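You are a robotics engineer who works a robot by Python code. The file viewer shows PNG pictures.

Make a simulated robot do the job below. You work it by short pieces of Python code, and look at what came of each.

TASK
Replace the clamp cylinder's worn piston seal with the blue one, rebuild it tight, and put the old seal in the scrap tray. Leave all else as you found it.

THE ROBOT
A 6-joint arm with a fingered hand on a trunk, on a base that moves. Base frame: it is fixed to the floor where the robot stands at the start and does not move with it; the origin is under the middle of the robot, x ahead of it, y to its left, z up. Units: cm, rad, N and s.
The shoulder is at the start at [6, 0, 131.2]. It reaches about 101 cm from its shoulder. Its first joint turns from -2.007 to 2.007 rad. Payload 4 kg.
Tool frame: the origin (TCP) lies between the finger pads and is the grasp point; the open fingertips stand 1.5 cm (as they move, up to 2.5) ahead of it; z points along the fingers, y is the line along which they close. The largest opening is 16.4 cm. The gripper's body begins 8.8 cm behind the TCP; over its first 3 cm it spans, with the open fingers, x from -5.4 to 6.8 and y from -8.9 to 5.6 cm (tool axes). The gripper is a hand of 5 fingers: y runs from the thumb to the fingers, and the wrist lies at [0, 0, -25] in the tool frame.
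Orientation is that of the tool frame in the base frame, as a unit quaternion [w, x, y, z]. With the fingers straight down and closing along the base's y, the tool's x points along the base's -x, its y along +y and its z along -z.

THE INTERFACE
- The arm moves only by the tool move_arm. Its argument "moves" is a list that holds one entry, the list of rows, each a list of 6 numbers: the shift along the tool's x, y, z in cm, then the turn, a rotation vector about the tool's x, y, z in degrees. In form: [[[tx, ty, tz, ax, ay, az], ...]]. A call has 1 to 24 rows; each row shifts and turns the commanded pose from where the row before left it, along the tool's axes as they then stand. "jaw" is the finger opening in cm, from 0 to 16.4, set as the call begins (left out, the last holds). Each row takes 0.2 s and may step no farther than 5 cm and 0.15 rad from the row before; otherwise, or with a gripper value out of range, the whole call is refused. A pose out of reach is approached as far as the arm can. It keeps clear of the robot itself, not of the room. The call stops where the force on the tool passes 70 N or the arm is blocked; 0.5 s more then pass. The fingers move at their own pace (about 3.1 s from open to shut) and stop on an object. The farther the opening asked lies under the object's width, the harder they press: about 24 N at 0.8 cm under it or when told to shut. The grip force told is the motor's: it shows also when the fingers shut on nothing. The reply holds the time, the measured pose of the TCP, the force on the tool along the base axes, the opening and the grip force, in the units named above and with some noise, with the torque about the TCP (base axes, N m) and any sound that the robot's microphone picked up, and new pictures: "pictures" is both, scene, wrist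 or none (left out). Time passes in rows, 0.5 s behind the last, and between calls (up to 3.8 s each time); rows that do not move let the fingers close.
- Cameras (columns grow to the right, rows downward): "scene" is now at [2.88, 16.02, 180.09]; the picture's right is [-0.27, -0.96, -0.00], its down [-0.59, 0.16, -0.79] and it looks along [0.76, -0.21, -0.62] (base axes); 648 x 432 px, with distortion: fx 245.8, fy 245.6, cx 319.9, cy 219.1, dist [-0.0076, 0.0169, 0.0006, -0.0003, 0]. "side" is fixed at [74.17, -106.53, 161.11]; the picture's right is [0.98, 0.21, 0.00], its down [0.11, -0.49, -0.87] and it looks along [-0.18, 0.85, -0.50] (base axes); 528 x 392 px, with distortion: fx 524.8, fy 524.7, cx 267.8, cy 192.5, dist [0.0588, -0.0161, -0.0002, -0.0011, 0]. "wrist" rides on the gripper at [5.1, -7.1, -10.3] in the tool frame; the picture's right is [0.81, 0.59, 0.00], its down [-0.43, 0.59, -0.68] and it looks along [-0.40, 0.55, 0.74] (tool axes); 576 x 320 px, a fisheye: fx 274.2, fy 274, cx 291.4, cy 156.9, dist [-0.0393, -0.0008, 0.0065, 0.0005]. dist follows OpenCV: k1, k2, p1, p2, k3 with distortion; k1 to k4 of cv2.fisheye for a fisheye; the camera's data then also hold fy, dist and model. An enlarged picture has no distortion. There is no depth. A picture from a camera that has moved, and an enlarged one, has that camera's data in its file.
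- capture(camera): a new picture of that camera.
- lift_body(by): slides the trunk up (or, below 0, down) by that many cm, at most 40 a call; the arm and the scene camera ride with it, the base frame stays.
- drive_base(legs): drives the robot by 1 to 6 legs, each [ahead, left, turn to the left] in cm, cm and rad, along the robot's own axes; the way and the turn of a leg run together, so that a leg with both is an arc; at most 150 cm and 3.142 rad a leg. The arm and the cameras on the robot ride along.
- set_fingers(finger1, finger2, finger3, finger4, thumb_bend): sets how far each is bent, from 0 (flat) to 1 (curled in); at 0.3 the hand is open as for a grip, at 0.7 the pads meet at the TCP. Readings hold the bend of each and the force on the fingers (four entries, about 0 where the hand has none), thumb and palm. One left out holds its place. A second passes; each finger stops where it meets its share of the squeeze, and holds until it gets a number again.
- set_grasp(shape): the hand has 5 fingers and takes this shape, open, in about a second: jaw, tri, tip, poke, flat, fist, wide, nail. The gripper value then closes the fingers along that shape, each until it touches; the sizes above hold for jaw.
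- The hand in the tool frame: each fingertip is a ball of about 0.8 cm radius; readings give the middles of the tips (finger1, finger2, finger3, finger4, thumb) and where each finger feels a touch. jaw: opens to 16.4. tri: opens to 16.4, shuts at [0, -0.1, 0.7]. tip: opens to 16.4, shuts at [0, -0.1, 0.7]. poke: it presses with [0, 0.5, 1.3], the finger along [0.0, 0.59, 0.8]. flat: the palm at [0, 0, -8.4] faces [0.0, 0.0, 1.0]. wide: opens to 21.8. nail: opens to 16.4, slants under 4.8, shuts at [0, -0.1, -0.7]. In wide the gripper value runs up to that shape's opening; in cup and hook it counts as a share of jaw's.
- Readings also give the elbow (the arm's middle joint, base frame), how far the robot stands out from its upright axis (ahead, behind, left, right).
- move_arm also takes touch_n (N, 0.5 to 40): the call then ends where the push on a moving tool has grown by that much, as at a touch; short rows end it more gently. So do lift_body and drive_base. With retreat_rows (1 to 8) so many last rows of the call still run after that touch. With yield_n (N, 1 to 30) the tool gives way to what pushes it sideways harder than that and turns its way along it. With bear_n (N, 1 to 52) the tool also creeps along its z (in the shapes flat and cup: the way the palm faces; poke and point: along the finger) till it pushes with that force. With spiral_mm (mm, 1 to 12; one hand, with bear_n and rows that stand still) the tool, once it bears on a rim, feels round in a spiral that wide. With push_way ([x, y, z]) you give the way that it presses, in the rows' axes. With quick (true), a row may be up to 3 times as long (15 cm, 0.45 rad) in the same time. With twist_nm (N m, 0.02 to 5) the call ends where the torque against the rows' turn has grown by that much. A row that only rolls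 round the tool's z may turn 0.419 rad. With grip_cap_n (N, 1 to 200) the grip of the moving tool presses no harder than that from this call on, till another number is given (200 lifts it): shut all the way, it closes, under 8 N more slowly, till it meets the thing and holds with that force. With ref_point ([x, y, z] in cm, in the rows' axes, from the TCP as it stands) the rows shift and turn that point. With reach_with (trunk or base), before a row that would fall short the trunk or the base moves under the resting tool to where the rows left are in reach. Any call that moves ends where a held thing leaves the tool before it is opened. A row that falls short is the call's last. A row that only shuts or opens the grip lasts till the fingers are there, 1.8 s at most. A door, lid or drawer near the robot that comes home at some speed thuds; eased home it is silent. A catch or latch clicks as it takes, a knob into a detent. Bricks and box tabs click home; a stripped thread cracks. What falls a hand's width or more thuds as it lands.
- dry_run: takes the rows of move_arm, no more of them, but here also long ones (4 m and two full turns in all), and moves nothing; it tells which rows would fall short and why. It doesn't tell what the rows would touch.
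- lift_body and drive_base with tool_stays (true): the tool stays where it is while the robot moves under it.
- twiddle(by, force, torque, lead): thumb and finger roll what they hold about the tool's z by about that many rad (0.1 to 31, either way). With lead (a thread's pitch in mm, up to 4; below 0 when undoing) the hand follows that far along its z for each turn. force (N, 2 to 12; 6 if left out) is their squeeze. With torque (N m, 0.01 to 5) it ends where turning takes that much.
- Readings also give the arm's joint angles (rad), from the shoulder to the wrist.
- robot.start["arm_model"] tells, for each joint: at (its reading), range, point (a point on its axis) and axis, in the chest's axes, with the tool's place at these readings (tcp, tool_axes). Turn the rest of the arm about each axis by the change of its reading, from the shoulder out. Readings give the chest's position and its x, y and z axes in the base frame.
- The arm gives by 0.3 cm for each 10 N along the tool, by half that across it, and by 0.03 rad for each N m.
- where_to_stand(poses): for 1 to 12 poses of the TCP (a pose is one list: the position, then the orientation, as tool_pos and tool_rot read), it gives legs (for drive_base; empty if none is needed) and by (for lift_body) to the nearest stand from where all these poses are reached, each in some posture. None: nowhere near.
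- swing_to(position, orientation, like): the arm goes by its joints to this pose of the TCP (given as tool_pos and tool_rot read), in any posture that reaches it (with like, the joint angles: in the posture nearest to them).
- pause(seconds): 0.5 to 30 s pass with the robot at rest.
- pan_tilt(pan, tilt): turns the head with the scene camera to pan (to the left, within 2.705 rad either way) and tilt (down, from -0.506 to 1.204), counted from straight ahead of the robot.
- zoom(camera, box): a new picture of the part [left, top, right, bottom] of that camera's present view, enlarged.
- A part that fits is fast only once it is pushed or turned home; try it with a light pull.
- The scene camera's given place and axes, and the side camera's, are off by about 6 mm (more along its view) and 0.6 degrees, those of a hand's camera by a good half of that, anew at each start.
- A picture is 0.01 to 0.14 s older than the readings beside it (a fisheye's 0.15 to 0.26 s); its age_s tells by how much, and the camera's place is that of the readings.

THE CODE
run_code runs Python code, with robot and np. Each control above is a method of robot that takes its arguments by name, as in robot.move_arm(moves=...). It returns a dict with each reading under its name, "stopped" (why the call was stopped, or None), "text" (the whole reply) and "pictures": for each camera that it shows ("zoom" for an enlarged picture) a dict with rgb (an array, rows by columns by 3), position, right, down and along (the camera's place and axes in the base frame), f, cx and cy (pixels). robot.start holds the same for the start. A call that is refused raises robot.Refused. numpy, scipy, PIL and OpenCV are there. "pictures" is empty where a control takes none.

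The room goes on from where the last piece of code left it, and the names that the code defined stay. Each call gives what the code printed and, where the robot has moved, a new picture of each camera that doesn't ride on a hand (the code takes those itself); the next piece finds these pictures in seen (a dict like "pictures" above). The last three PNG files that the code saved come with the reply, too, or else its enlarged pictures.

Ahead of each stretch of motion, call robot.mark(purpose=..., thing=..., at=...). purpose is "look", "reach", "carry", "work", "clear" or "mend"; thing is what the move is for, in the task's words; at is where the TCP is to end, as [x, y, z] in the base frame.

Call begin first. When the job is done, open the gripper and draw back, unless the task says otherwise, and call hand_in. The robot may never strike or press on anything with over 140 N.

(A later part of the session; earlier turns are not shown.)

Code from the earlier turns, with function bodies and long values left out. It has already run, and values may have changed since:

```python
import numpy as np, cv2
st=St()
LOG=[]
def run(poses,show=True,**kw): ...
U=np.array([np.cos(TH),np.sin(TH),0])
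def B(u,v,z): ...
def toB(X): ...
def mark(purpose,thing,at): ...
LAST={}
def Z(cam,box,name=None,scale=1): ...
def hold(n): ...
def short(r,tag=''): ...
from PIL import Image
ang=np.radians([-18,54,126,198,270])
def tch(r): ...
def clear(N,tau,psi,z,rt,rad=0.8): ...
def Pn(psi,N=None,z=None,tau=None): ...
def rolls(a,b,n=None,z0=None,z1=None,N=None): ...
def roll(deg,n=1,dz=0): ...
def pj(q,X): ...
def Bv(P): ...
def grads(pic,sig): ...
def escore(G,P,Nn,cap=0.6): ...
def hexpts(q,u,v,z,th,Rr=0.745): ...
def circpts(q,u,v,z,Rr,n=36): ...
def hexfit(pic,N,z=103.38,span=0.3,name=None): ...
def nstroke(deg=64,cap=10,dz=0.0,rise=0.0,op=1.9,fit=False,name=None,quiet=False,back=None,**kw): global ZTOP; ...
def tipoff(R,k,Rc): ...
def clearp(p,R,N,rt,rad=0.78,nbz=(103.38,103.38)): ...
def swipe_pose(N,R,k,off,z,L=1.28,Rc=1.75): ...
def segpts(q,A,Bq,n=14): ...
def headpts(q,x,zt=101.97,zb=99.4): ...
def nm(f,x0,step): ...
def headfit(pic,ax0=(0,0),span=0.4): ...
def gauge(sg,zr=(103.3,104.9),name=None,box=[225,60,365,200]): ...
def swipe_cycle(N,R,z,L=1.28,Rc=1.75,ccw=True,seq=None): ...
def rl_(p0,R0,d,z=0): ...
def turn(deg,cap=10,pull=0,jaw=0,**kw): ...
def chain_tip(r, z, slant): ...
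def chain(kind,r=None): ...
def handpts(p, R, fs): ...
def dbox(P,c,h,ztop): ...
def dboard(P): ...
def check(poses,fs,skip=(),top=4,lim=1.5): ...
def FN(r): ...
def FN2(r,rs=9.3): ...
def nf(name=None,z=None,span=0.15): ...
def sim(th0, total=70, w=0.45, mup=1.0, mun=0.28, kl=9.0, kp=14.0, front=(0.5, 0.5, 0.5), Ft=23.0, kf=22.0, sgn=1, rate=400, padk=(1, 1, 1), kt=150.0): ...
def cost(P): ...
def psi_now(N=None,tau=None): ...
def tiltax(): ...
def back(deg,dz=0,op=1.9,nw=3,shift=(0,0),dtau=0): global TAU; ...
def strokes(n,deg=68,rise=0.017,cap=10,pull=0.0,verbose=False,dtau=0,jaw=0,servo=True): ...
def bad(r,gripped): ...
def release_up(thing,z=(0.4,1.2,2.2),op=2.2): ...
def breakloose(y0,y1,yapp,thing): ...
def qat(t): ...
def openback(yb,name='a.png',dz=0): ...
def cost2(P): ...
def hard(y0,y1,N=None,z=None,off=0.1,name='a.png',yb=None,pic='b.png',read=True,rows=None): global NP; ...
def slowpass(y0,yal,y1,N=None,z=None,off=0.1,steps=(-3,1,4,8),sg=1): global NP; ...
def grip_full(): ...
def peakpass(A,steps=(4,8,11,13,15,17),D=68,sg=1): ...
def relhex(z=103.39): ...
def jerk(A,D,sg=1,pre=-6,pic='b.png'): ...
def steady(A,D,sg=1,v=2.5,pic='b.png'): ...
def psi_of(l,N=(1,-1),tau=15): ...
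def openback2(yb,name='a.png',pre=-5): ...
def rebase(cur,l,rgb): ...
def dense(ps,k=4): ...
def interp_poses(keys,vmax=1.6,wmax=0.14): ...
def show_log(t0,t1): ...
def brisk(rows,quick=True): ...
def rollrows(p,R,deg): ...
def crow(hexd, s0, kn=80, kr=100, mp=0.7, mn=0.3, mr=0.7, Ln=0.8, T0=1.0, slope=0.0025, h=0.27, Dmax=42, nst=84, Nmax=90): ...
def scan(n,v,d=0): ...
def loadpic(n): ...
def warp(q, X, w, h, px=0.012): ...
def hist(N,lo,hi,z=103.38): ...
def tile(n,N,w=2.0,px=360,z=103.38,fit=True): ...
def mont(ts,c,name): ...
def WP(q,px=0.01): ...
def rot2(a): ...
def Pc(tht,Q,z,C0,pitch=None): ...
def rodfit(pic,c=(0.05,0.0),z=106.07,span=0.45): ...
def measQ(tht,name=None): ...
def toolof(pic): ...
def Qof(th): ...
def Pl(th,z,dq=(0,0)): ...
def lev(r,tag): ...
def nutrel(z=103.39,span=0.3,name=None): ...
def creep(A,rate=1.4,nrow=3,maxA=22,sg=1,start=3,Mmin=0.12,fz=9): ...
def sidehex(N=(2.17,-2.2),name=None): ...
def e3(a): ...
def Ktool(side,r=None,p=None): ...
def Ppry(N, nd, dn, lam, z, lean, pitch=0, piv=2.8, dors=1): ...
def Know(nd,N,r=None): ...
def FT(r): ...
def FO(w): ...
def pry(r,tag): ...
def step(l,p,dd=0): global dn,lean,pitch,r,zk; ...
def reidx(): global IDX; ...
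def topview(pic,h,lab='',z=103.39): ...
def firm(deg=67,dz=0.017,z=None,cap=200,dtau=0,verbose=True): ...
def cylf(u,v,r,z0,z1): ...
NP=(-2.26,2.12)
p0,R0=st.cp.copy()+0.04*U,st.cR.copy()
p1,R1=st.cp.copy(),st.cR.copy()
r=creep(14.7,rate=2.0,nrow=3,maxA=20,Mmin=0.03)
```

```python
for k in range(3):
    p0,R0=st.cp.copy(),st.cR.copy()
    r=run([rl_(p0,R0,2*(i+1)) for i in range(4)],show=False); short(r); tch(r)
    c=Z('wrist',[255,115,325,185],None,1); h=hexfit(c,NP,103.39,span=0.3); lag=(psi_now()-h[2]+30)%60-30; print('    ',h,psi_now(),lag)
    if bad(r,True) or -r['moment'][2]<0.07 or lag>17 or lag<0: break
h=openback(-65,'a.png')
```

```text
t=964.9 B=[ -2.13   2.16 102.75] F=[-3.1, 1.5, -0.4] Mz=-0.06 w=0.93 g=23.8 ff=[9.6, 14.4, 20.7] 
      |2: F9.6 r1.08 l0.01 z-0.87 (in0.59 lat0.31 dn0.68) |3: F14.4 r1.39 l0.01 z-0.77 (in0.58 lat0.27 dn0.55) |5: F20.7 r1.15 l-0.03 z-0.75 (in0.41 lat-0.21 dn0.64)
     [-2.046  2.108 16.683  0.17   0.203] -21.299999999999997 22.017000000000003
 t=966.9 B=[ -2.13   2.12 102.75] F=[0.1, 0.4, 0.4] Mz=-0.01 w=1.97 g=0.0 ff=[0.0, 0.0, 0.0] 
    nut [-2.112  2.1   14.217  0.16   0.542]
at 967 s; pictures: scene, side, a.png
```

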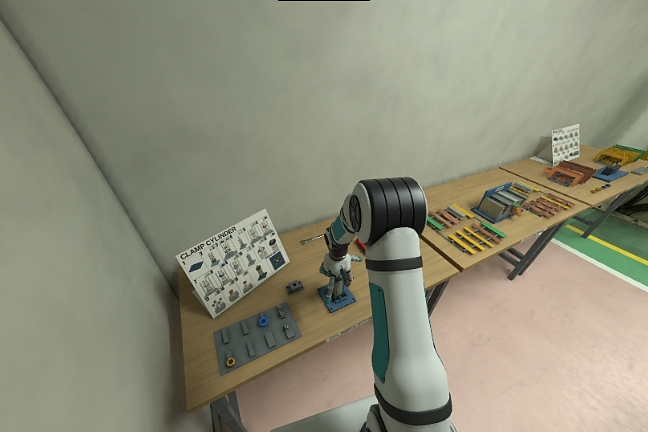

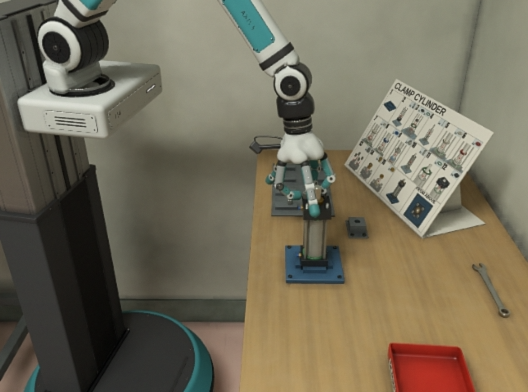

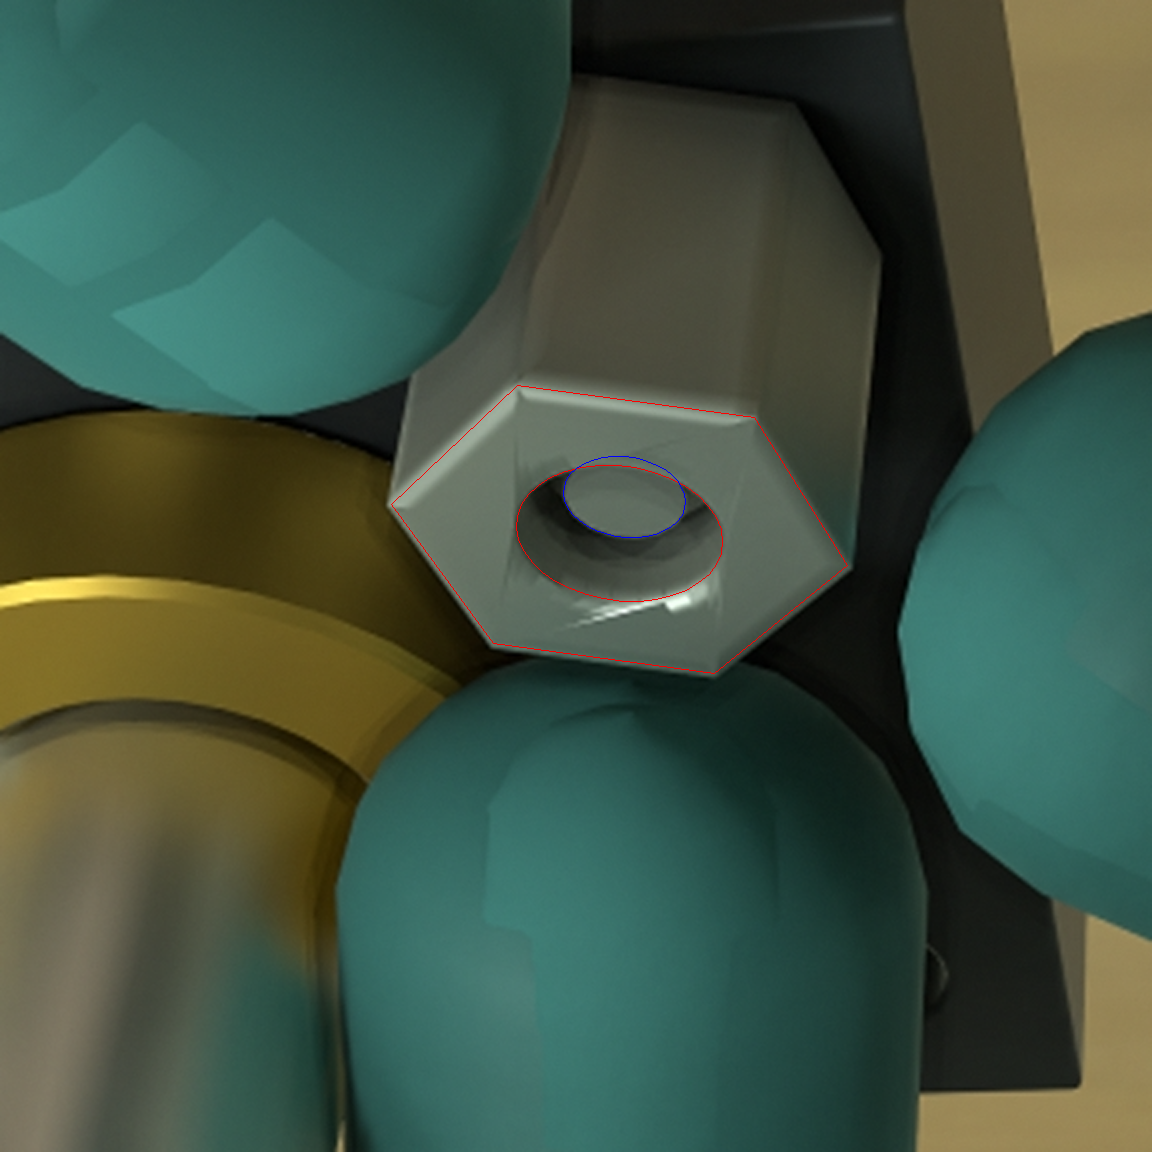

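```python
TAU=13.5
pz,Rz=Pn(-66,(-2.18,2.11),102.55)
r=run([(pz,Rz)],jaw=1.9,show=False)
r=creep(20.2,rate=2.0,nrow=3,maxA=26,Mmin=0.09)
h=nutrel(name='a.png'); print(psi_now())
```

```text
grip t=969.0 B=[ -2.06   1.98 102.67] F=[-0.5, -0.1, -0.1] Mz=-0.03 w=1.03 g=17.4 ff=[8.1, 8.9, 14.2] 
      |2: F8.1 r1.20 l-0.00 z-0.69 (in0.42 lat-0.19 dn0.31) |3: F8.9 r1.29 l0.07 z-0.80 (in0.62 lat-0.13 dn0.03) |5: F14.2 r1.33 l-0.04 z-0.84 (in0.62 lat0.11 dn0.56)
wound t=970.6 B=[ -2.07   2.1  102.73] F=[1.8, 1.8, -0.7] Mz=-0.05 w=0.98 g=24.0 ff=[13.5, 11.7, 17.2] 
      |2: F13.5 r1.29 l0.25 z-0.83 (in0.53 lat-0.25 dn0.71) |3: F11.7 r1.25 l0.30 z-0.82 (in0.56 lat-0.29 dn0.20) |5: F17.2 r1.26 l0.01 z-0.78 (in0.58 lat0.10 dn0.24)
9.0 t=971.8 B=[ -2.07   2.08 102.74] F=[2.4, 2.5, 0.4] Mz=-0.11 w=0.97 g=24.0 ff=[15.5, 13.2, 19.1] 
      |2: F15.5 r1.29 l0.25 z-0.83 (in0.58 lat-0.27 dn0.76) |3: F13.2 r1.33 l0.25 z-0.84 (in0.65 lat-0.17 dn0.22) |5: F19.1 r1.26 l0.01 z-0.78 (in0.61 lat-0.11 dn0.20)
15.0 t=973.4 B=[ -2.07   2.11 102.82] F=[0.6, 1.0, 0.6] Mz=-0.11 w=0.95 g=24.6 ff=[13.7, 11.7, 19.9] 
      |2: F13.7 r1.32 l-0.19 z-0.83 (in0.52 lat0.21 dn0.79) |3: F11.7 r1.19 l-0.32 z-0.79 (in0.51 lat0.32 dn0.53) |5: F19.9 r1.26 l0.01 z-0.78 (in0.50 lat-0.08 dn0.22)
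21.0 t=974.4 B=[ -2.11   2.14 102.82] F=[-1.2, 1.5, 0.5] Mz=-0.04 w=0.9 g=24.1 ff=[13.3, 13.4, 21.4] 
      |2: F13.3 r1.32 l-0.19 z-0.83 (in0.67 lat0.31 dn0.75) |3: F13.4 r1.21 l-0.12 z-0.94 (in0.41 lat0.24 dn0.69) |5: F21.4 r1.26 l0.01 z-0.78 (in0.64 lat-0.20 dn0.36)
27.0 t=975.6 B=[ -2.19   2.2  102.63] F=[-3.5, 1.4, 3.5] Mz=-0.05 w=0.9 g=24.1 ff=[10.9, 14.7, 22.7] 
      |2: F10.9 r1.21 l-0.11 z-0.82 (in0.55 lat0.40 dn0.83) |3: F14.7 r1.40 l-0.09 z-0.81 (in0.64 lat0.29 dn0.59) |5: F22.7 r1.26 l0.01 z-0.78 (in0.56 lat-0.21 dn0.29)
   nut [-2.129  2.139 26.788  0.175  0.265] tcp(pic) [ -2.28   2.16 102.75] nut-tcp [ 0.15 -0.02] cmd [ -2.18   2.11 102.55]
-18.799999999999983
at 976 s; pictures: scene, side, a.png
```

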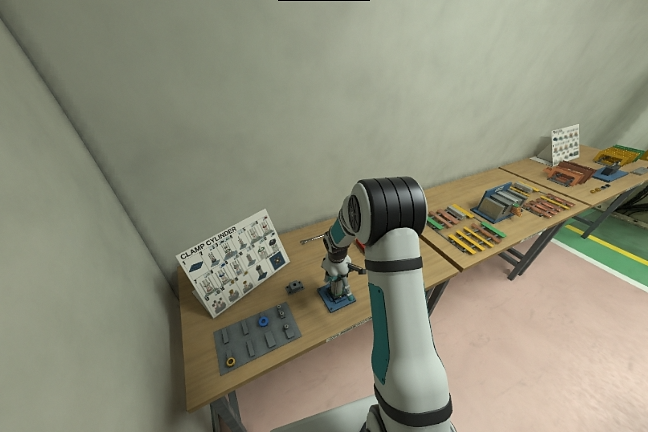

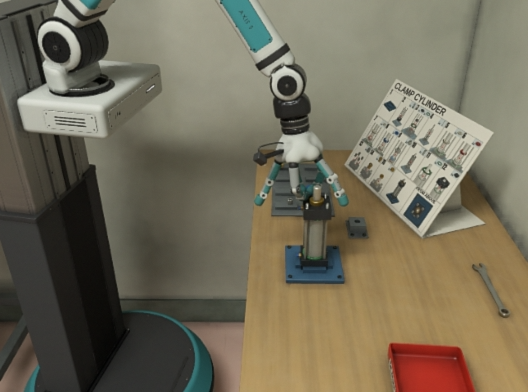

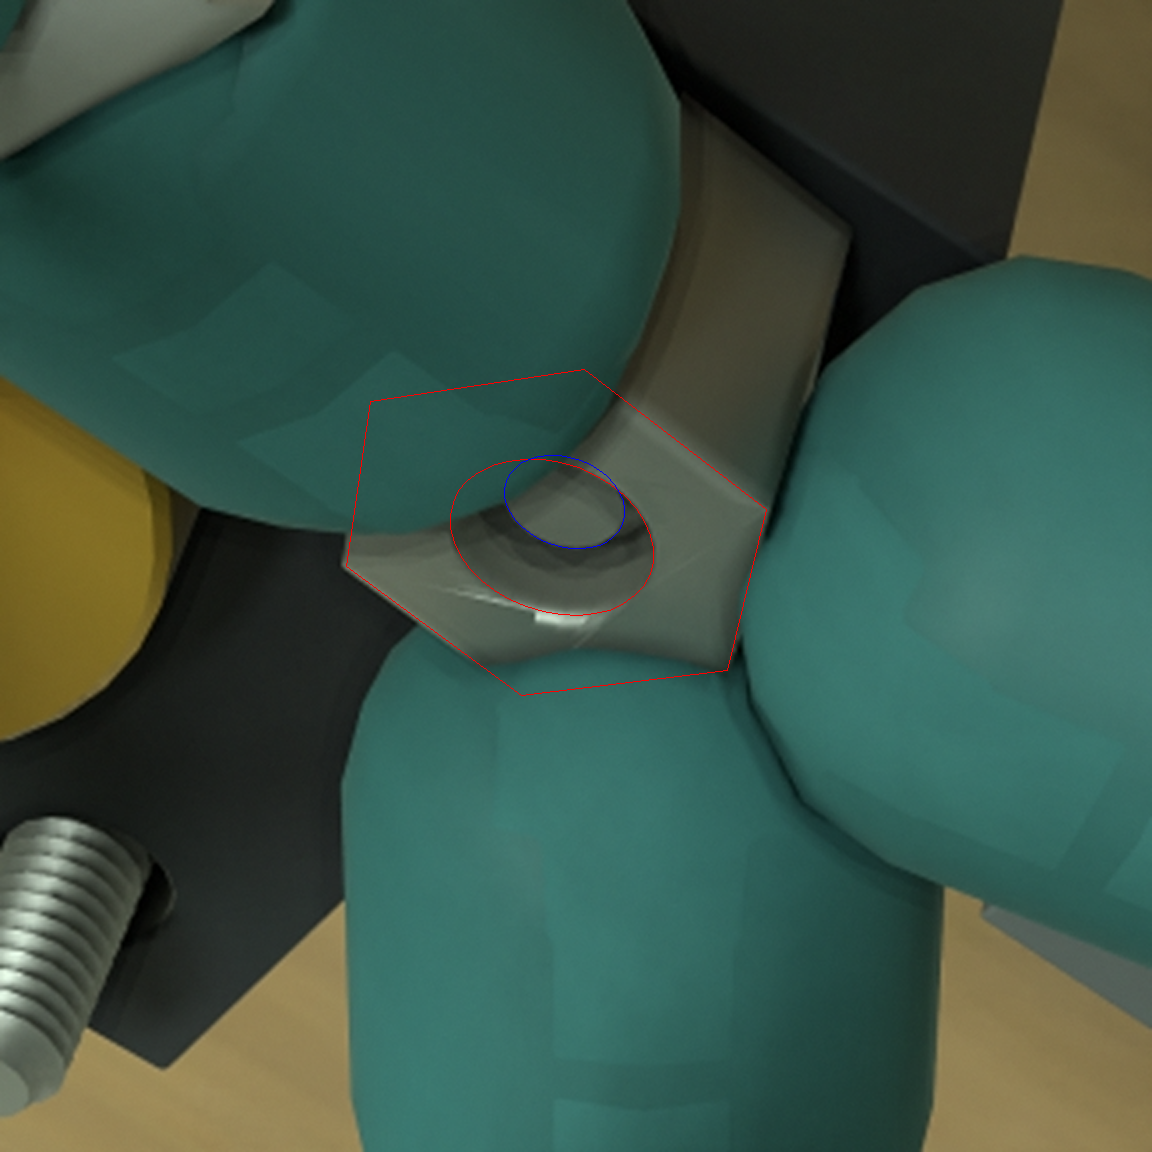

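```python
h=openback(-62,None,dz=-0.15); print(toB(toolof(LAST['wrist'])[0]))
A=(h[2]-60)-(-62); print(A)
r=creep(A,rate=2.5,nrow=3,maxA=40,Mmin=0.05)
h=nutrel(name='a.png'); print(psi_now())
```

```text
t=977.9 B=[ -2.2    2.15 102.55] F=[0.0, 0.6, 0.2] Mz=0.03 w=1.95 g=0.1 ff=[0.1, 0.5, 0.0] 
      |3: F0.5 r1.83 l-0.10 z-0.72 (in-0.32 lat0.47 dn0.74)
    nut [-2.354  2.144 23.41   0.165  0.579]
[ -2.204   2.144 102.376]
25.409999999999997
grip t=979.2 B=[ -2.21   2.14 102.53] F=[0.6, 0.1, 0.6] Mz=-0.04 w=0.94 g=18.5 ff=[8.6, 9.9, 14.9] 
      |2: F8.6 r1.24 l0.03 z-0.74 (in0.58 lat-0.17 dn0.41) |3: F9.9 r1.32 l0.03 z-0.68 (in0.47 lat-0.00 dn-0.16) |5: F14.9 r1.24 l0.00 z-0.75 (in0.57 lat-0.04 dn0.45)
wound t=980.6 B=[ -2.16   2.17 102.53] F=[-0.1, -0.5, 0.4] Mz=-0.06 w=0.87 g=23.8 ff=[15.7, 12.6, 20.1] 
      |2: F15.7 r1.22 l0.28 z-0.81 (in0.47 lat-0.22 dn0.63) |3: F12.6 r1.23 l0.35 z-0.66 (in0.47 lat-0.25 dn-0.06) |5: F20.1 r1.24 l0.00 z-0.75 (in0.56 lat-0.03 dn0.00)
10.5 t=981.4 B=[ -2.15   2.14 102.55] F=[1.2, 0.4, 0.5] Mz=-0.12 w=0.86 g=24.0 ff=[16.2, 13.8, 20.2] 
      |2: F16.2 r1.22 l0.28 z-0.81 (in0.47 lat-0.23 dn0.70) |3: F13.8 r1.23 l0.35 z-0.66 (in0.45 lat-0.30 dn-0.05) |5: F20.2 r1.24 l0.00 z-0.75 (in0.61 lat-0.04 dn0.03)
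18.0 t=982.5 B=[ -2.19   2.17 102.56] F=[0.2, 1.1, 1.4] Mz=-0.07 w=0.86 g=24.1 ff=[14.7, 13.4, 21.8] 
      |2: F14.7 r1.27 l-0.01 z-0.82 (in0.47 lat0.14 dn0.62) |3: F13.4 r1.27 l-0.28 z-0.73 (in0.58 lat0.30 dn0.50) |5: F21.8 r1.15 l-0.01 z-0.65 (in0.45 lat-0.10 dn0.09)
25.5 t=983.3 B=[ -2.21   2.16 102.58] F=[-2.6, 1.2, 0.4] Mz=-0.11 w=0.84 g=24.1 ff=[13.2, 14.5, 22.5] 
      |2: F13.2 r1.24 l-0.09 z-0.83 (in0.57 lat0.32 dn0.73) |3: F14.5 r1.27 l-0.19 z-0.67 (in0.48 lat0.30 dn0.65) |5: F22.5 r1.15 l-0.01 z-0.65 (in0.41 lat-0.20 dn0.07)
33.0 t=984.4 B=[ -2.1    2.06 102.69] F=[-1.7, 0.7, 1.0] Mz=-0.08 w=0.81 g=24.1 ff=[11.6, 14.9, 22.6] 
      |2: F11.6 r1.04 l-0.01 z-0.91 (in0.43 lat0.38 dn0.63) |3: F14.9 r1.29 l-0.05 z-0.76 (in0.48 lat0.33 dn0.72) |5: F22.6 r1.15 l-0.01 z-0.65 (in0.37 lat-0.20 dn0.19)
40.5 t=985.3 B=[ -2.16   2.03 102.67] F=[-2.3, 0.6, 3.0] Mz=-0.12 w=0.84 g=23.6 ff=[10.2, 16.6, 23.9] 
      |2: F10.2 r1.04 l-0.01 z-0.91 (in0.61 lat-0.10 dn0.70) |3: F16.6 r1.28 l-0.02 z-0.70 (in0.46 lat0.44 dn0.57) |5: F23.9 r1.15 l-0.01 z-0.65 (in0.33 lat-0.22 dn0.14)
   nut [ -1.986   2.067 -22.584   0.175   0.337] tcp(pic) [ -2.19   2.08 102.46] nut-tcp [ 0.21 -0.01] cmd [ -2.18   2.11 102.4 ]
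3.9099999999999824
at 985 s; pictures: scene, side, a.png
```

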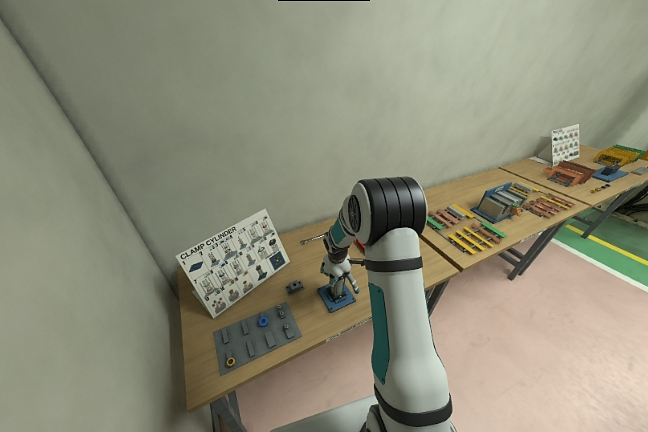

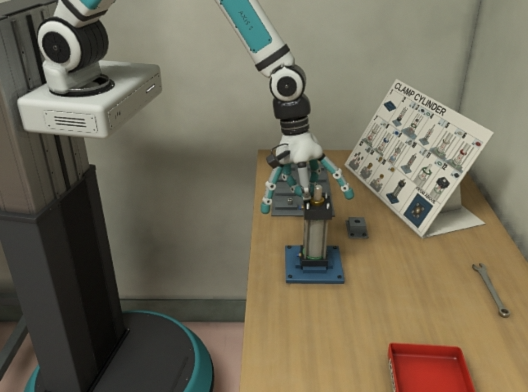

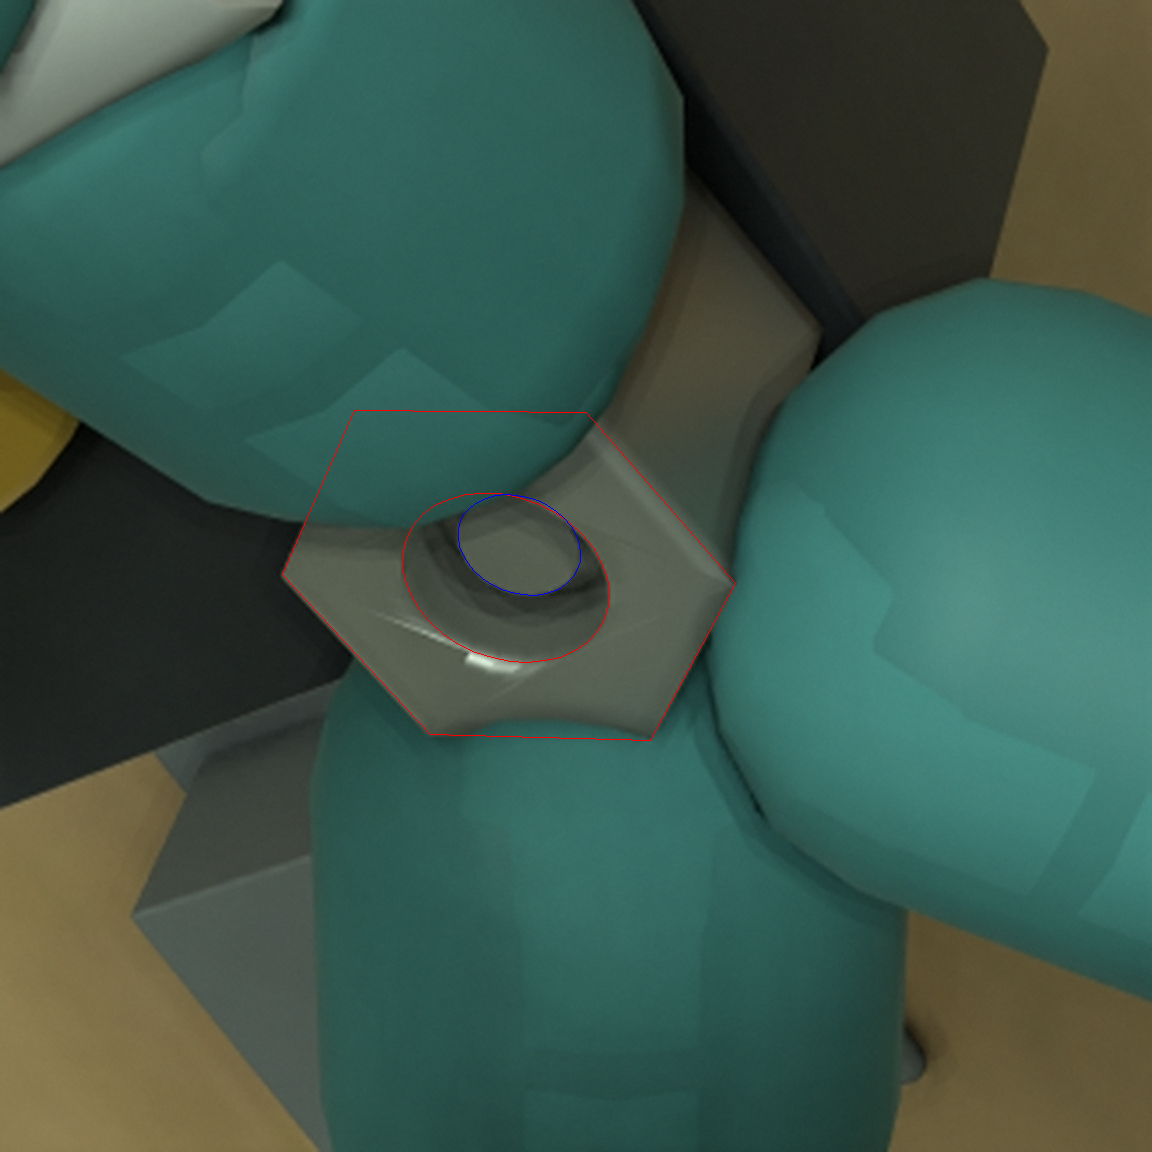

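```python
def lagnow(z=103.39):
    c=Z('wrist',[255,115,325,185],None,1); h=hexfit(c,NP,z,span=0.3); return h,(psi_now()-h[2]+30)%60-30
def followpass(psi0,psimax,hexa,rate=1.3,z=103.39,off=0):
    # grip at psi0 (hand is there), wind to the flat, follow while the nut keeps up
    al=hexa+60*np.ceil((psi0+12-hexa)/60); p0,R0=st.cp.copy(),st.cR.copy(); A=al-psi0
    n=int(np.ceil((A+1)/12)); r=run([rl_(p0,R0,x) for x in [0.2,0.4,0.6,0.8,1.5,3]+list(np.linspace(3,A+4,n+1)[1:])],jaw=0,grip_cap_n=200,show=False); x=A+4
    while psi0+x<psimax and not bad(r,True):
        r=run([rl_(p0,R0,x+rate*(k+1)) for k in range(5)],show=False); x+=5*rate
        h,lag=lagnow(z); f=np.array(r['fingertips']); l3=f[2]@np.array([-np.sin(ang[2]),np.cos(ang[2]),0])
        print(f'   psi {psi0+x:.0f} hex {h[2]:.0f} lag {lag:.0f} Mz {r["moment"][2]} l3 {l3:.2f} F {r["force"]}')
        if lag>16 or lag<-15: break
    return r
h=openback(-52,None); print(toB(toolof(LAST['wrist'])[0]))
r=followpass(-52,4,h[2])
```

```text
t=987.7 B=[ -2.13   2.04 102.65] F=[0.4, 0.7, -0.3] Mz=-0.02 w=2.0 g=0.1 ff=[0.0, 0.0, 0.1] 
    nut [ -2.175   2.11  -22.672   0.17    0.562]
[ -2.175   2.099 102.515]
   psi -12 hex -15 lag 3 Mz -0.11 l3 0.24 F [1.3, 0.5, -0.1]
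   psi -6 hex -12 lag 7 Mz -0.07 l3 -0.10 F [-2.7, 1.2, 0.8]
   psi 1 hex -14 lag 15 Mz -0.05 l3 -0.05 F [-2.4, 0.0, 0.1]
   psi 7 hex -12 lag 19 Mz -0.1 l3 0.08 F [-2.4, -0.2, 2.7]
at 995 s; pictures: scene, side, 1249_zoom.png, 1251_zoom.png, 1253_zoom.png
```

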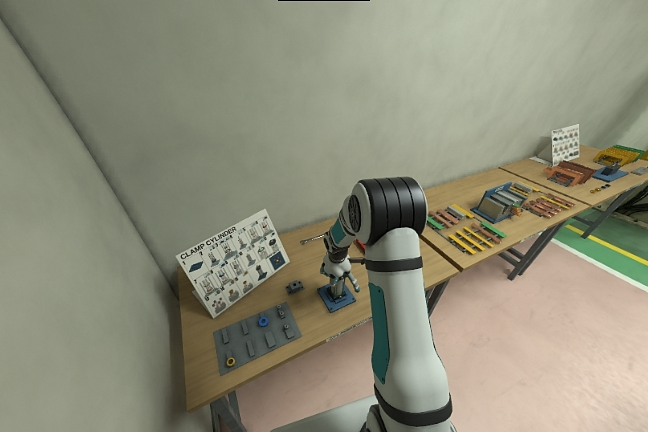

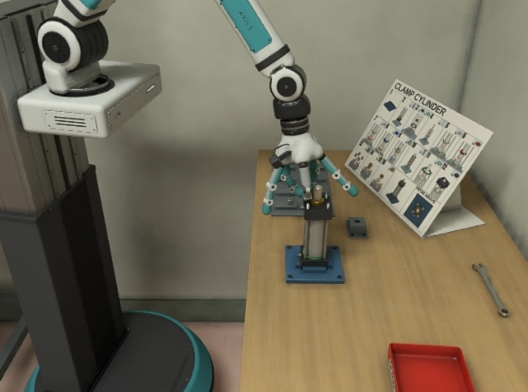

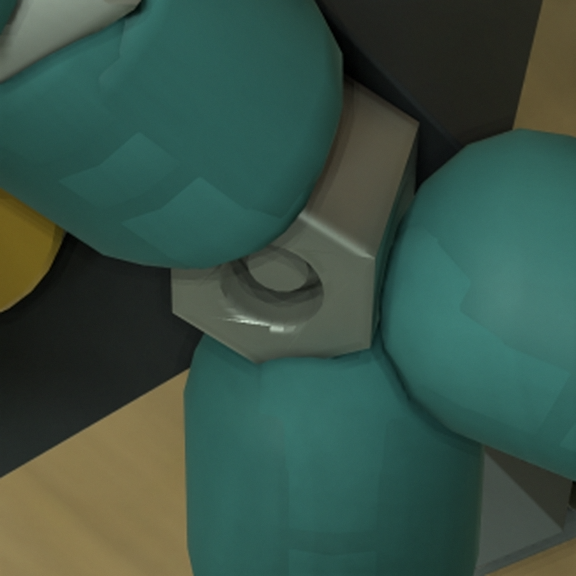

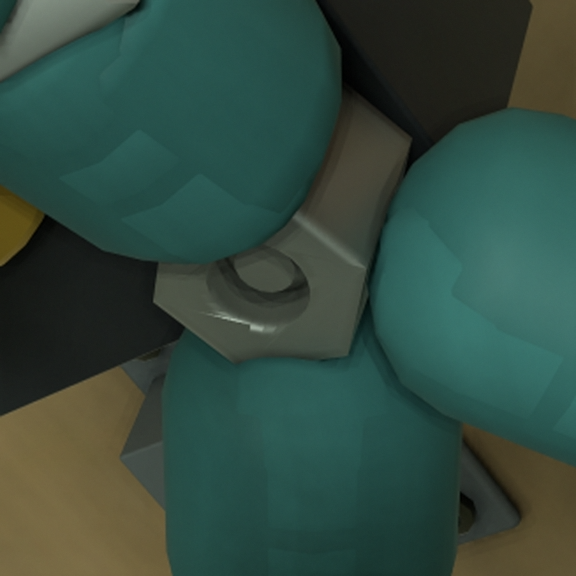

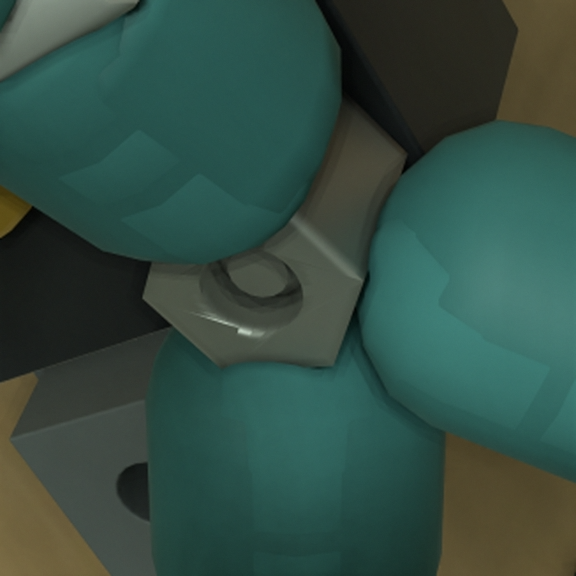

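```python
r=run(hold(1),jaw=2.0,show=False)
TAU=2.5; NP=(-2.17,2.1)
ps_=interp_poses([Pn(-15,(-2.19,2.13),102.65,9),Pn(-40,(-2.2,2.15),102.85,2.5)],wmax=0.145); print(len(ps_)); check(ps_,FN(1.8),top=4)
r=run(ps_,show=False); short(r); tch(r)
h=nutrel(name='a.png')
```

```text
7
  clear: [('stud-1-1', 0.05, 'f5', 0), ('nut-1+1', 0.15, 'f5', 0), ('bush', 0.19, 'f5', 0), ('stud+1+1', 0.29, 'f3', 6)]
 t=998.7 B=[ -2.11   2.12 102.89] F=[-0.1, -0.1, 0.4] Mz=0.01 w=2.08 g=0.1 ff=[0.0, 0.0, 0.1] 
   nut [ -2.26    2.156 -14.647   0.17    0.477] tcp(pic) [ -2.26   2.16 102.91] nut-tcp [-0. -0.] cmd [ -2.2    2.15 102.85]
at 999 s; pictures: scene, side, a.png
```

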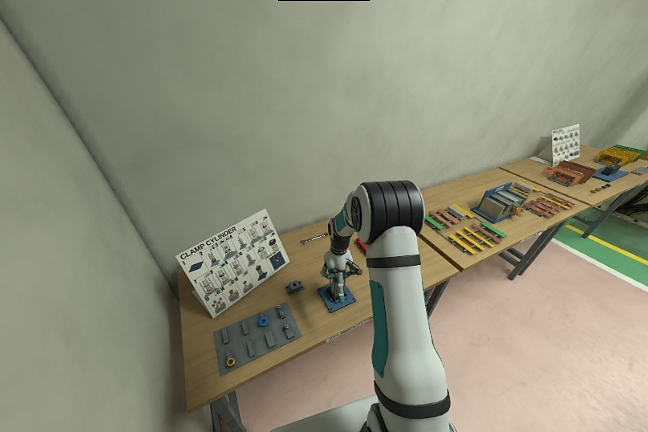

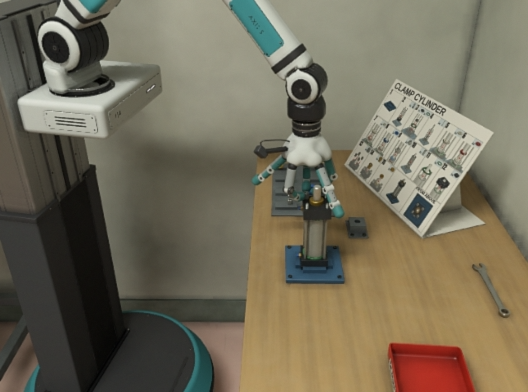

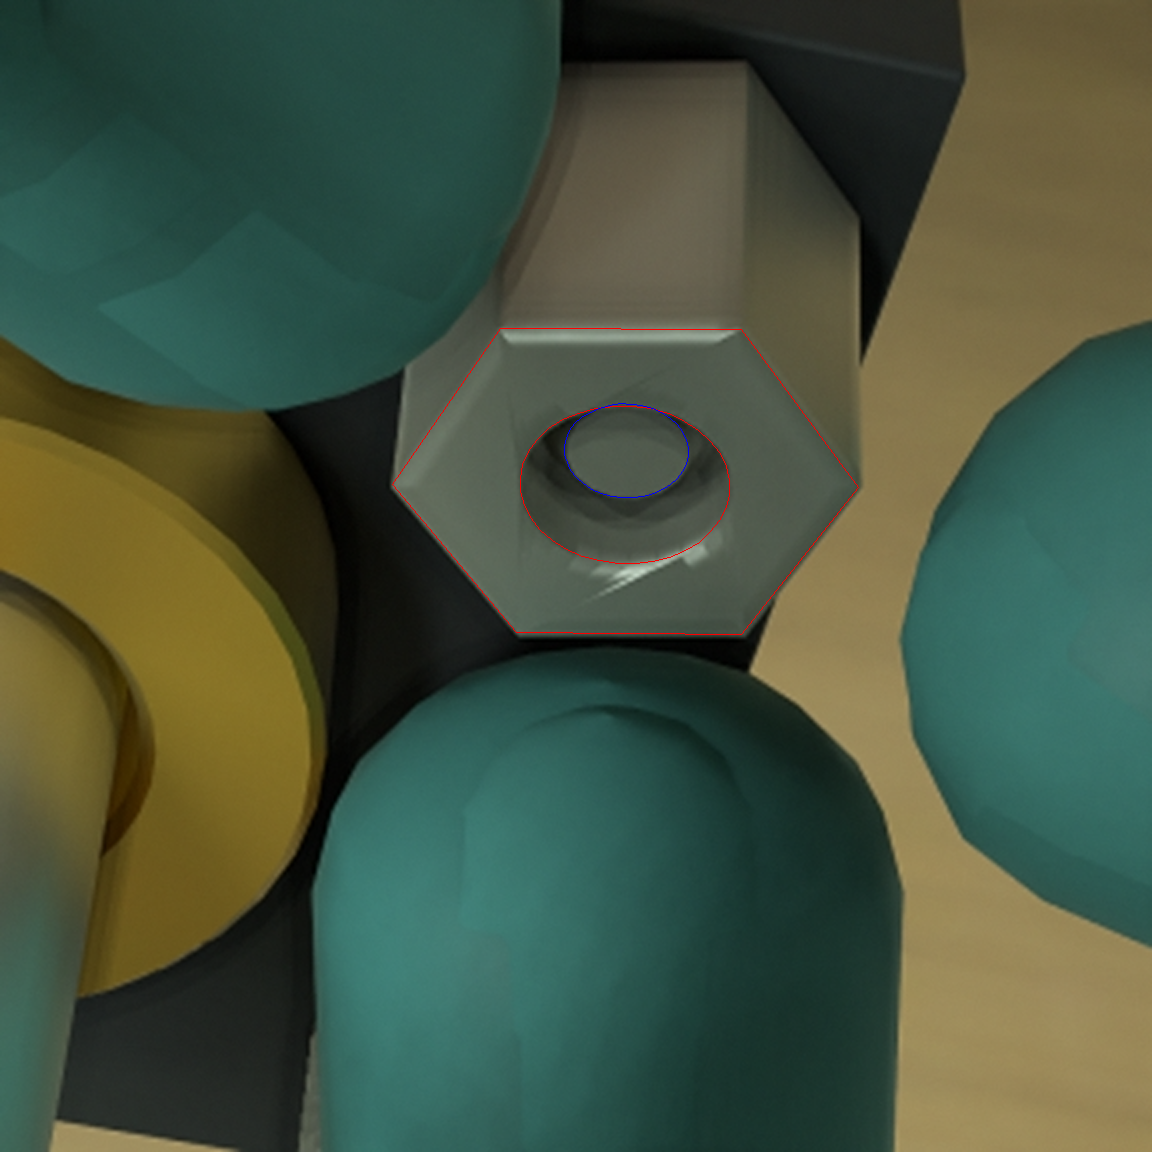

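```python
r=followpass(-40,9,-14.6); tch(r)
```

```text
psi -4 hex -2 lag -2 Mz -0.09 l3 0.11 F [1.1, 1.0, 2.0]
   psi 2 hex 5 lag -2 Mz -0.11 l3 -0.07 F [0.5, 0.4, 2.8]
   psi 9 hex 13 lag -4 Mz -0.09 l3 -0.07 F [1.6, 1.8, 1.9]
   psi 15 hex 4 lag 12 Mz -0.07 l3 -0.23 F [1.0, 2.4, 2.0]
      |2: F14.6 r1.37 l-0.23 z-0.75 (in0.55 lat0.25 dn0.71) |3: F13.8 r1.17 l-0.23 z-0.73 (in0.58 lat0.16 dn0.62) |5: F21.1 r1.22 l-0.02 z-0.70 (in0.54 lat0.11 dn0.45)
at 1007 s; pictures: scene, side, 1263_zoom.png, 1265_zoom.png, 1267_zoom.png
```

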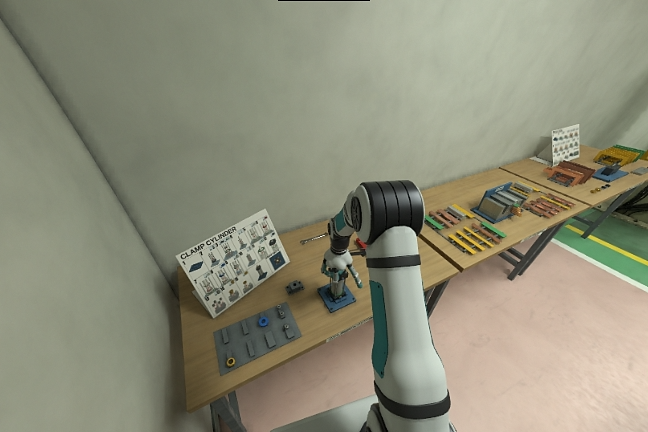

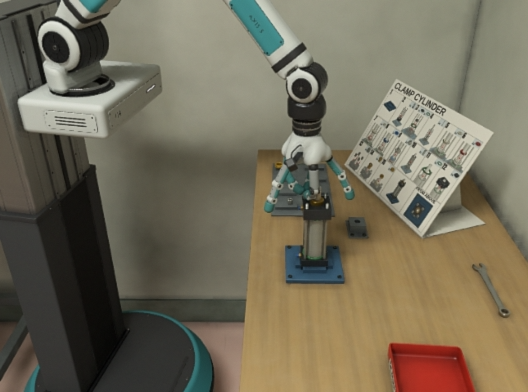

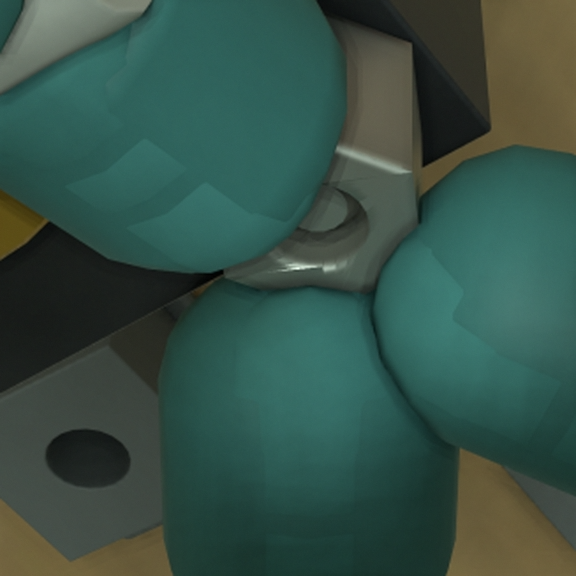

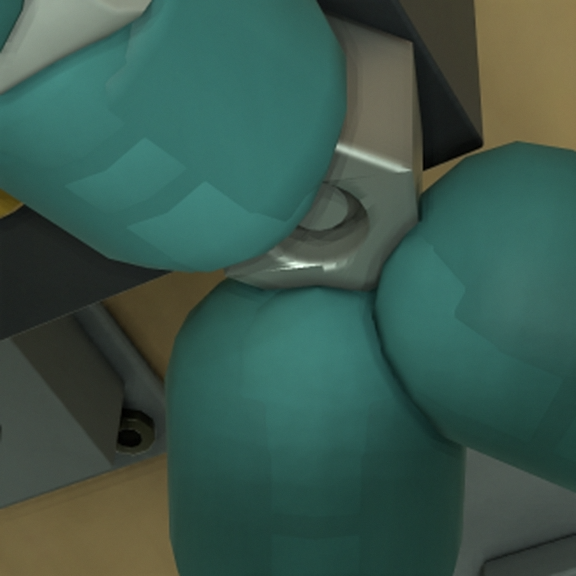

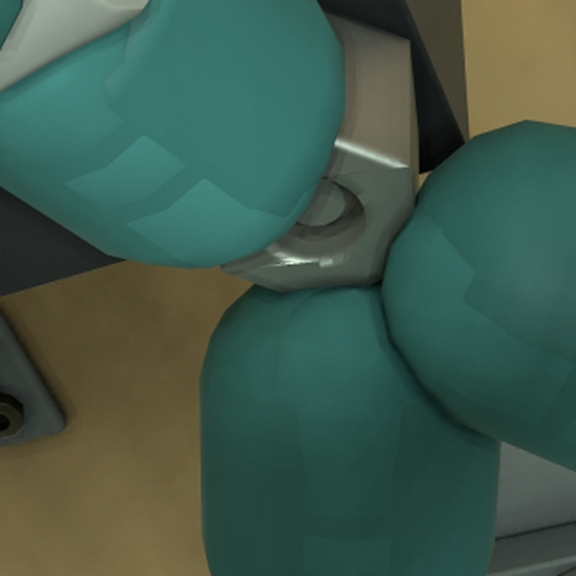

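```python
def slowstroke(deg,n,cap=200,nw=4):
    sg=np.sign(deg); p0,R0=st.cp.copy(),st.cR.copy()
    r=run([rl_(p0,R0,sg*0.4*(k+1)) for k in range(nw)]+[rl_(p0,R0,sg*0.4*nw+(deg-sg*0.4*nw)*(k+1)/n) for k in range(n)],jaw=0,grip_cap_n=cap,show=False); short(r,'turn'); tch(r); return r
h=openback(-65,None); print(toB(toolof(LAST['wrist'])[0])); ts=[topview(LAST['wrist'],h,f'{h[2]:.0f}')]
r=slowstroke(75,8)
h=openback(-65,None); print(toB(toolof(LAST['wrist'])[0])); ts.append(topview(LAST['wrist'],h,f'{h[2]:.0f}')); mont(ts,2,'b.png')
```

```text
t=1010.4 B=[ -2.14   2.05 103.01] F=[0.2, -0.1, 0.9] Mz=0.01 w=1.98 g=0.0 ff=[0.1, 1.4, 0.1] 
      |3: F1.4 r1.77 l-0.04 z-0.81 (in-0.04 lat0.49 dn0.84)
    nut [-2.077  2.07  15.95   0.18   0.529]
[ -2.133   2.055 103.   ]
turn t=1013.2 B=[ -2.14   2.09 103.02] F=[1.9, 0.2, 3.3] Mz=-0.08 w=0.89 g=24.3 ff=[16.3, 11.8, 21.8] 
      |2: F16.3 r1.29 l0.13 z-0.69 (in0.49 lat-0.18 dn0.56) |3: F11.8 r1.26 l0.07 z-0.81 (in0.55 lat-0.35 dn0.61) |5: F21.8 r1.24 l0.06 z-0.84 (in0.49 lat0.16 dn0.53)
 t=1016.0 B=[ -2.11   2.02 103.01] F=[-0.1, 1.8, 0.3] Mz=0.02 w=2.04 g=0.0 ff=[0.0, 1.6, 0.0] 
      |3: F1.6 r1.75 l-0.09 z-0.71 (in-0.23 lat0.52 dn0.68)
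    nut [-2.121  2.048 15.265  0.19   0.536]
[ -2.222   2.115 102.896]
at 1016 s; pictures: scene, side, b.png
```

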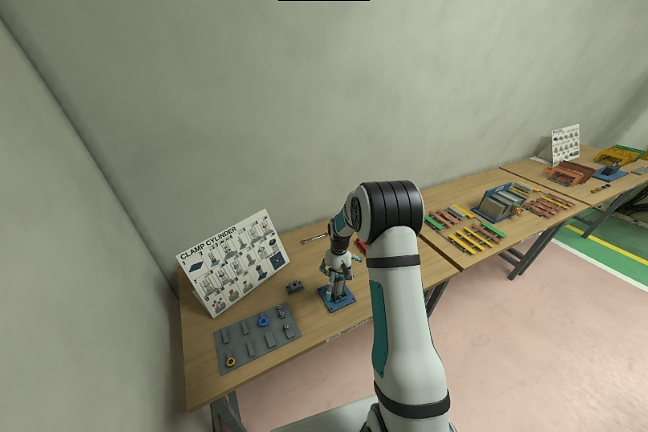

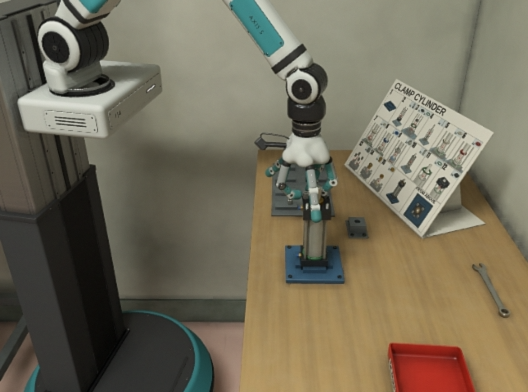

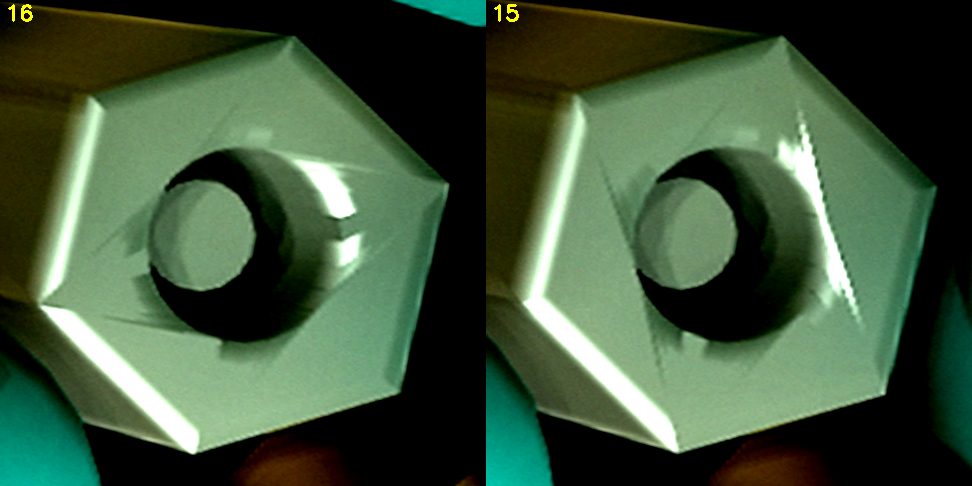

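```python
A4=135
p0,R0=st.cp.copy()+[0,0,0.04],st.cR.copy()
r=run([rl_(p0,R0,x) for x in (1.5,3,3.3,3.6,16,30,44,58,73)],jaw=0,grip_cap_n=200,show=False); short(r); tch(r)
r=back(-70,dz=0.017); short(r); A4+=60; h=nf(None,z=103.39+A4/3600,span=0.225)
for k in range(4):
    h=firm(deg=70,z=103.39+(A4+60)/3600,cap=200,verbose=False)
    if h is None: break
    A4+=60; r=LOG[-2]; print('   ',A4,'exp',round(0.155+A4/3600,3),r['force'],r['moment'][2])
Image.fromarray(st.tv).save('b.png'); print(psi_now(),toB(st.cp))
```

```text
t=1018.4 B=[ -2.17   2.08 103.01] F=[-0.8, 2.2, 0.3] Mz=-0.01 w=0.89 g=23.8 ff=[13.8, 12.0, 18.6] 
      |2: F13.8 r1.21 l-0.03 z-0.75 (in0.48 lat-0.02 dn0.49) |3: F12.0 r1.05 l0.07 z-0.75 (in0.32 lat-0.36 dn0.61) |5: F18.6 r1.21 l-0.02 z-0.83 (in0.38 lat0.19 dn0.63)
 t=1020.0 B=[ -2.13   2.08 103.  ] F=[0.7, -0.2, -0.4] Mz=0.01 w=1.88 g=0.1 ff=[0.0, 0.1, 0.0] 
    nut [-2.16   2.09  20.787  0.205  0.53 ]
    nut [-2.265  2.184 28.593  0.225  0.526] nut-tcp [0.   0.06]
    255 exp 0.226 [0.3, 1.9, 0.8] 0.02
    nut [ -2.117   2.098 -21.062   0.245   0.514] nut-tcp [0.08 0.03]
    315 exp 0.242 [0.7, 0.6, 0.9] -0.01
    nut [ -2.035   2.045 -13.886   0.27    0.516] nut-tcp [0.01 0.01]
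    375 exp 0.259 [-0.5, 0.7, 2.3] -0.03
    nut [ -2.036   2.128 -11.807   0.29    0.455] nut-tcp [ 0.15 -0.02]
    435 exp 0.276 [0.5, -0.5, 2.6] 0.0
-61.99999999999999 [ -2.182   2.179 102.975]
at 1035 s; pictures: scene, side, b.png
```

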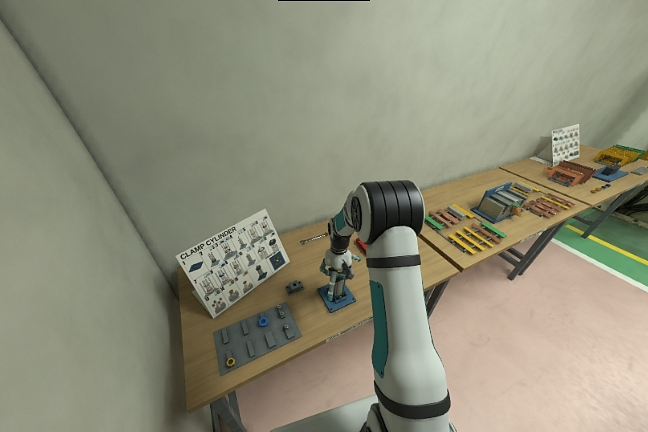

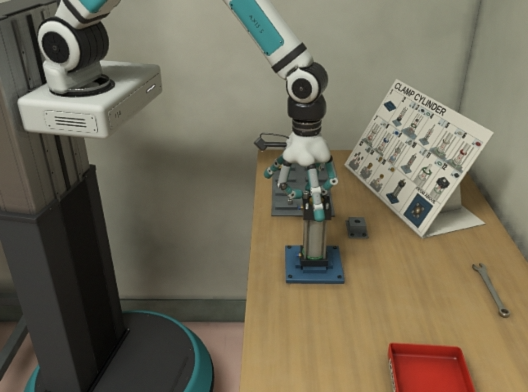

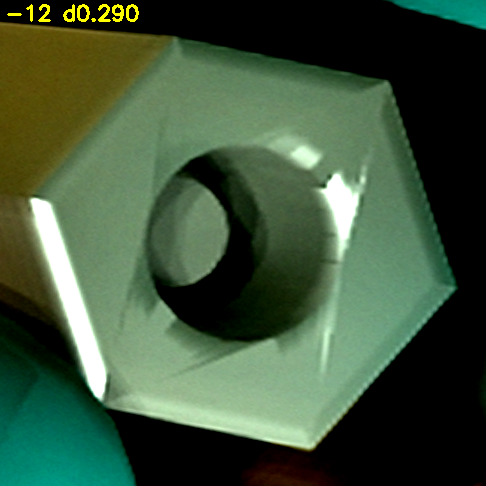

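```python
A4=468; last=-11.8
for k in range(15):
    h=firm(deg=70,dz=0.035 if k<4 else 0.018,z=103.39+(A4+64)/3600,cap=13,verbose=False)
    if h is None: break
    A4+=60+((h[2]-last+30)%60-30); last=h[2]; r=LOG[-2]; print('   ',round(A4),'exp',round(0.155+A4/3600,3),r['force'],r['moment'][2])
Image.fromarray(st.tv).save('b.png'); print(psi_now(),toB(st.cp))
```

```text
nut [-2.348  2.098 -5.377  0.3    0.518] nut-tcp [-0.13  0.01]
    534 exp 0.303 [0.4, 0.5, 1.9] -0.01
    nut [-1.995  2.082  6.245  0.33   0.47 ] nut-tcp [0.03 0.  ]
    606 exp 0.323 [-0.5, 0.2, 1.7] -0.03
    nut [-2.273  2.012 10.601  0.345  0.507] nut-tcp [-0.08 -0.03]
    670 exp 0.341 [1.1, 1.2, 3.0] 0.0
    nut [-2.111  2.247 19.33   0.355  0.531] nut-tcp [0.   0.04]
    739 exp 0.36 [0.3, 0.5, 0.8] 0.02
    nut [-2.186  2.072 26.69   0.38   0.536] nut-tcp [-0.01  0.02]
    806 exp 0.379 [-1.3, 1.0, 0.9] 0.0
    nut [ -2.002   1.987 -25.652   0.39    0.5  ] nut-tcp [ 0.04 -0.01]
    874 exp 0.398 [0.4, 0.3, 3.5] -0.01
    nut [ -2.315   2.06  -20.409   0.42    0.501] nut-tcp [-0.11 -0.06]
    939 exp 0.416 [-0.1, 0.5, 2.5] -0.01
    nut [ -2.315   1.964 -15.383   0.425   0.508] nut-tcp [-0.14 -0.04]
    1004 exp 0.434 [-1.7, 0.3, 2.8] 0.0
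    nut [-2.286  2.155 -9.949  0.445  0.524] nut-tcp [-0.07 -0.04]
    1070 exp 0.452 [-1.2, -1.0, 2.5] 0.0
    nut [-2.158  2.122  1.507  0.475  0.488] nut-tcp [ 0.08 -0.02]
    1141 exp 0.472 [0.1, 0.3, 4.0] 0.0
    nut [-2.206  2.063  8.109  0.505  0.494] nut-tcp [-0.05 -0.04]
    1208 exp 0.491 [0.3, 1.4, 3.3] -0.01
    nut [-2.235  2.076 10.329  0.515  0.483] nut-tcp [-0.09 -0.01]
    1270 exp 0.508 [0.3, 0.1, 3.0] -0.02
    nut [-2.231  2.095 15.518  0.525  0.523] nut-tcp [ 0.02 -0.07]
    1335 exp 0.526 [-0.2, 0.4, 2.2] 0.0
    nut [-2.195  2.102 25.362  0.545  0.536] nut-tcp [ 0.07 -0.02]
    1405 exp 0.545 [-2.2, 0.6, 3.6] -0.04
    nut [ -2.089   2.112 -25.207   0.525   0.526] nut-tcp [0.04 0.  ]
    1475 exp 0.565 [0.7, -2.0, 1.9] 0.04
-62.000000000000014 [ -2.214   2.239 103.313]
at 1089 s; pictures: scene, side, b.png
```

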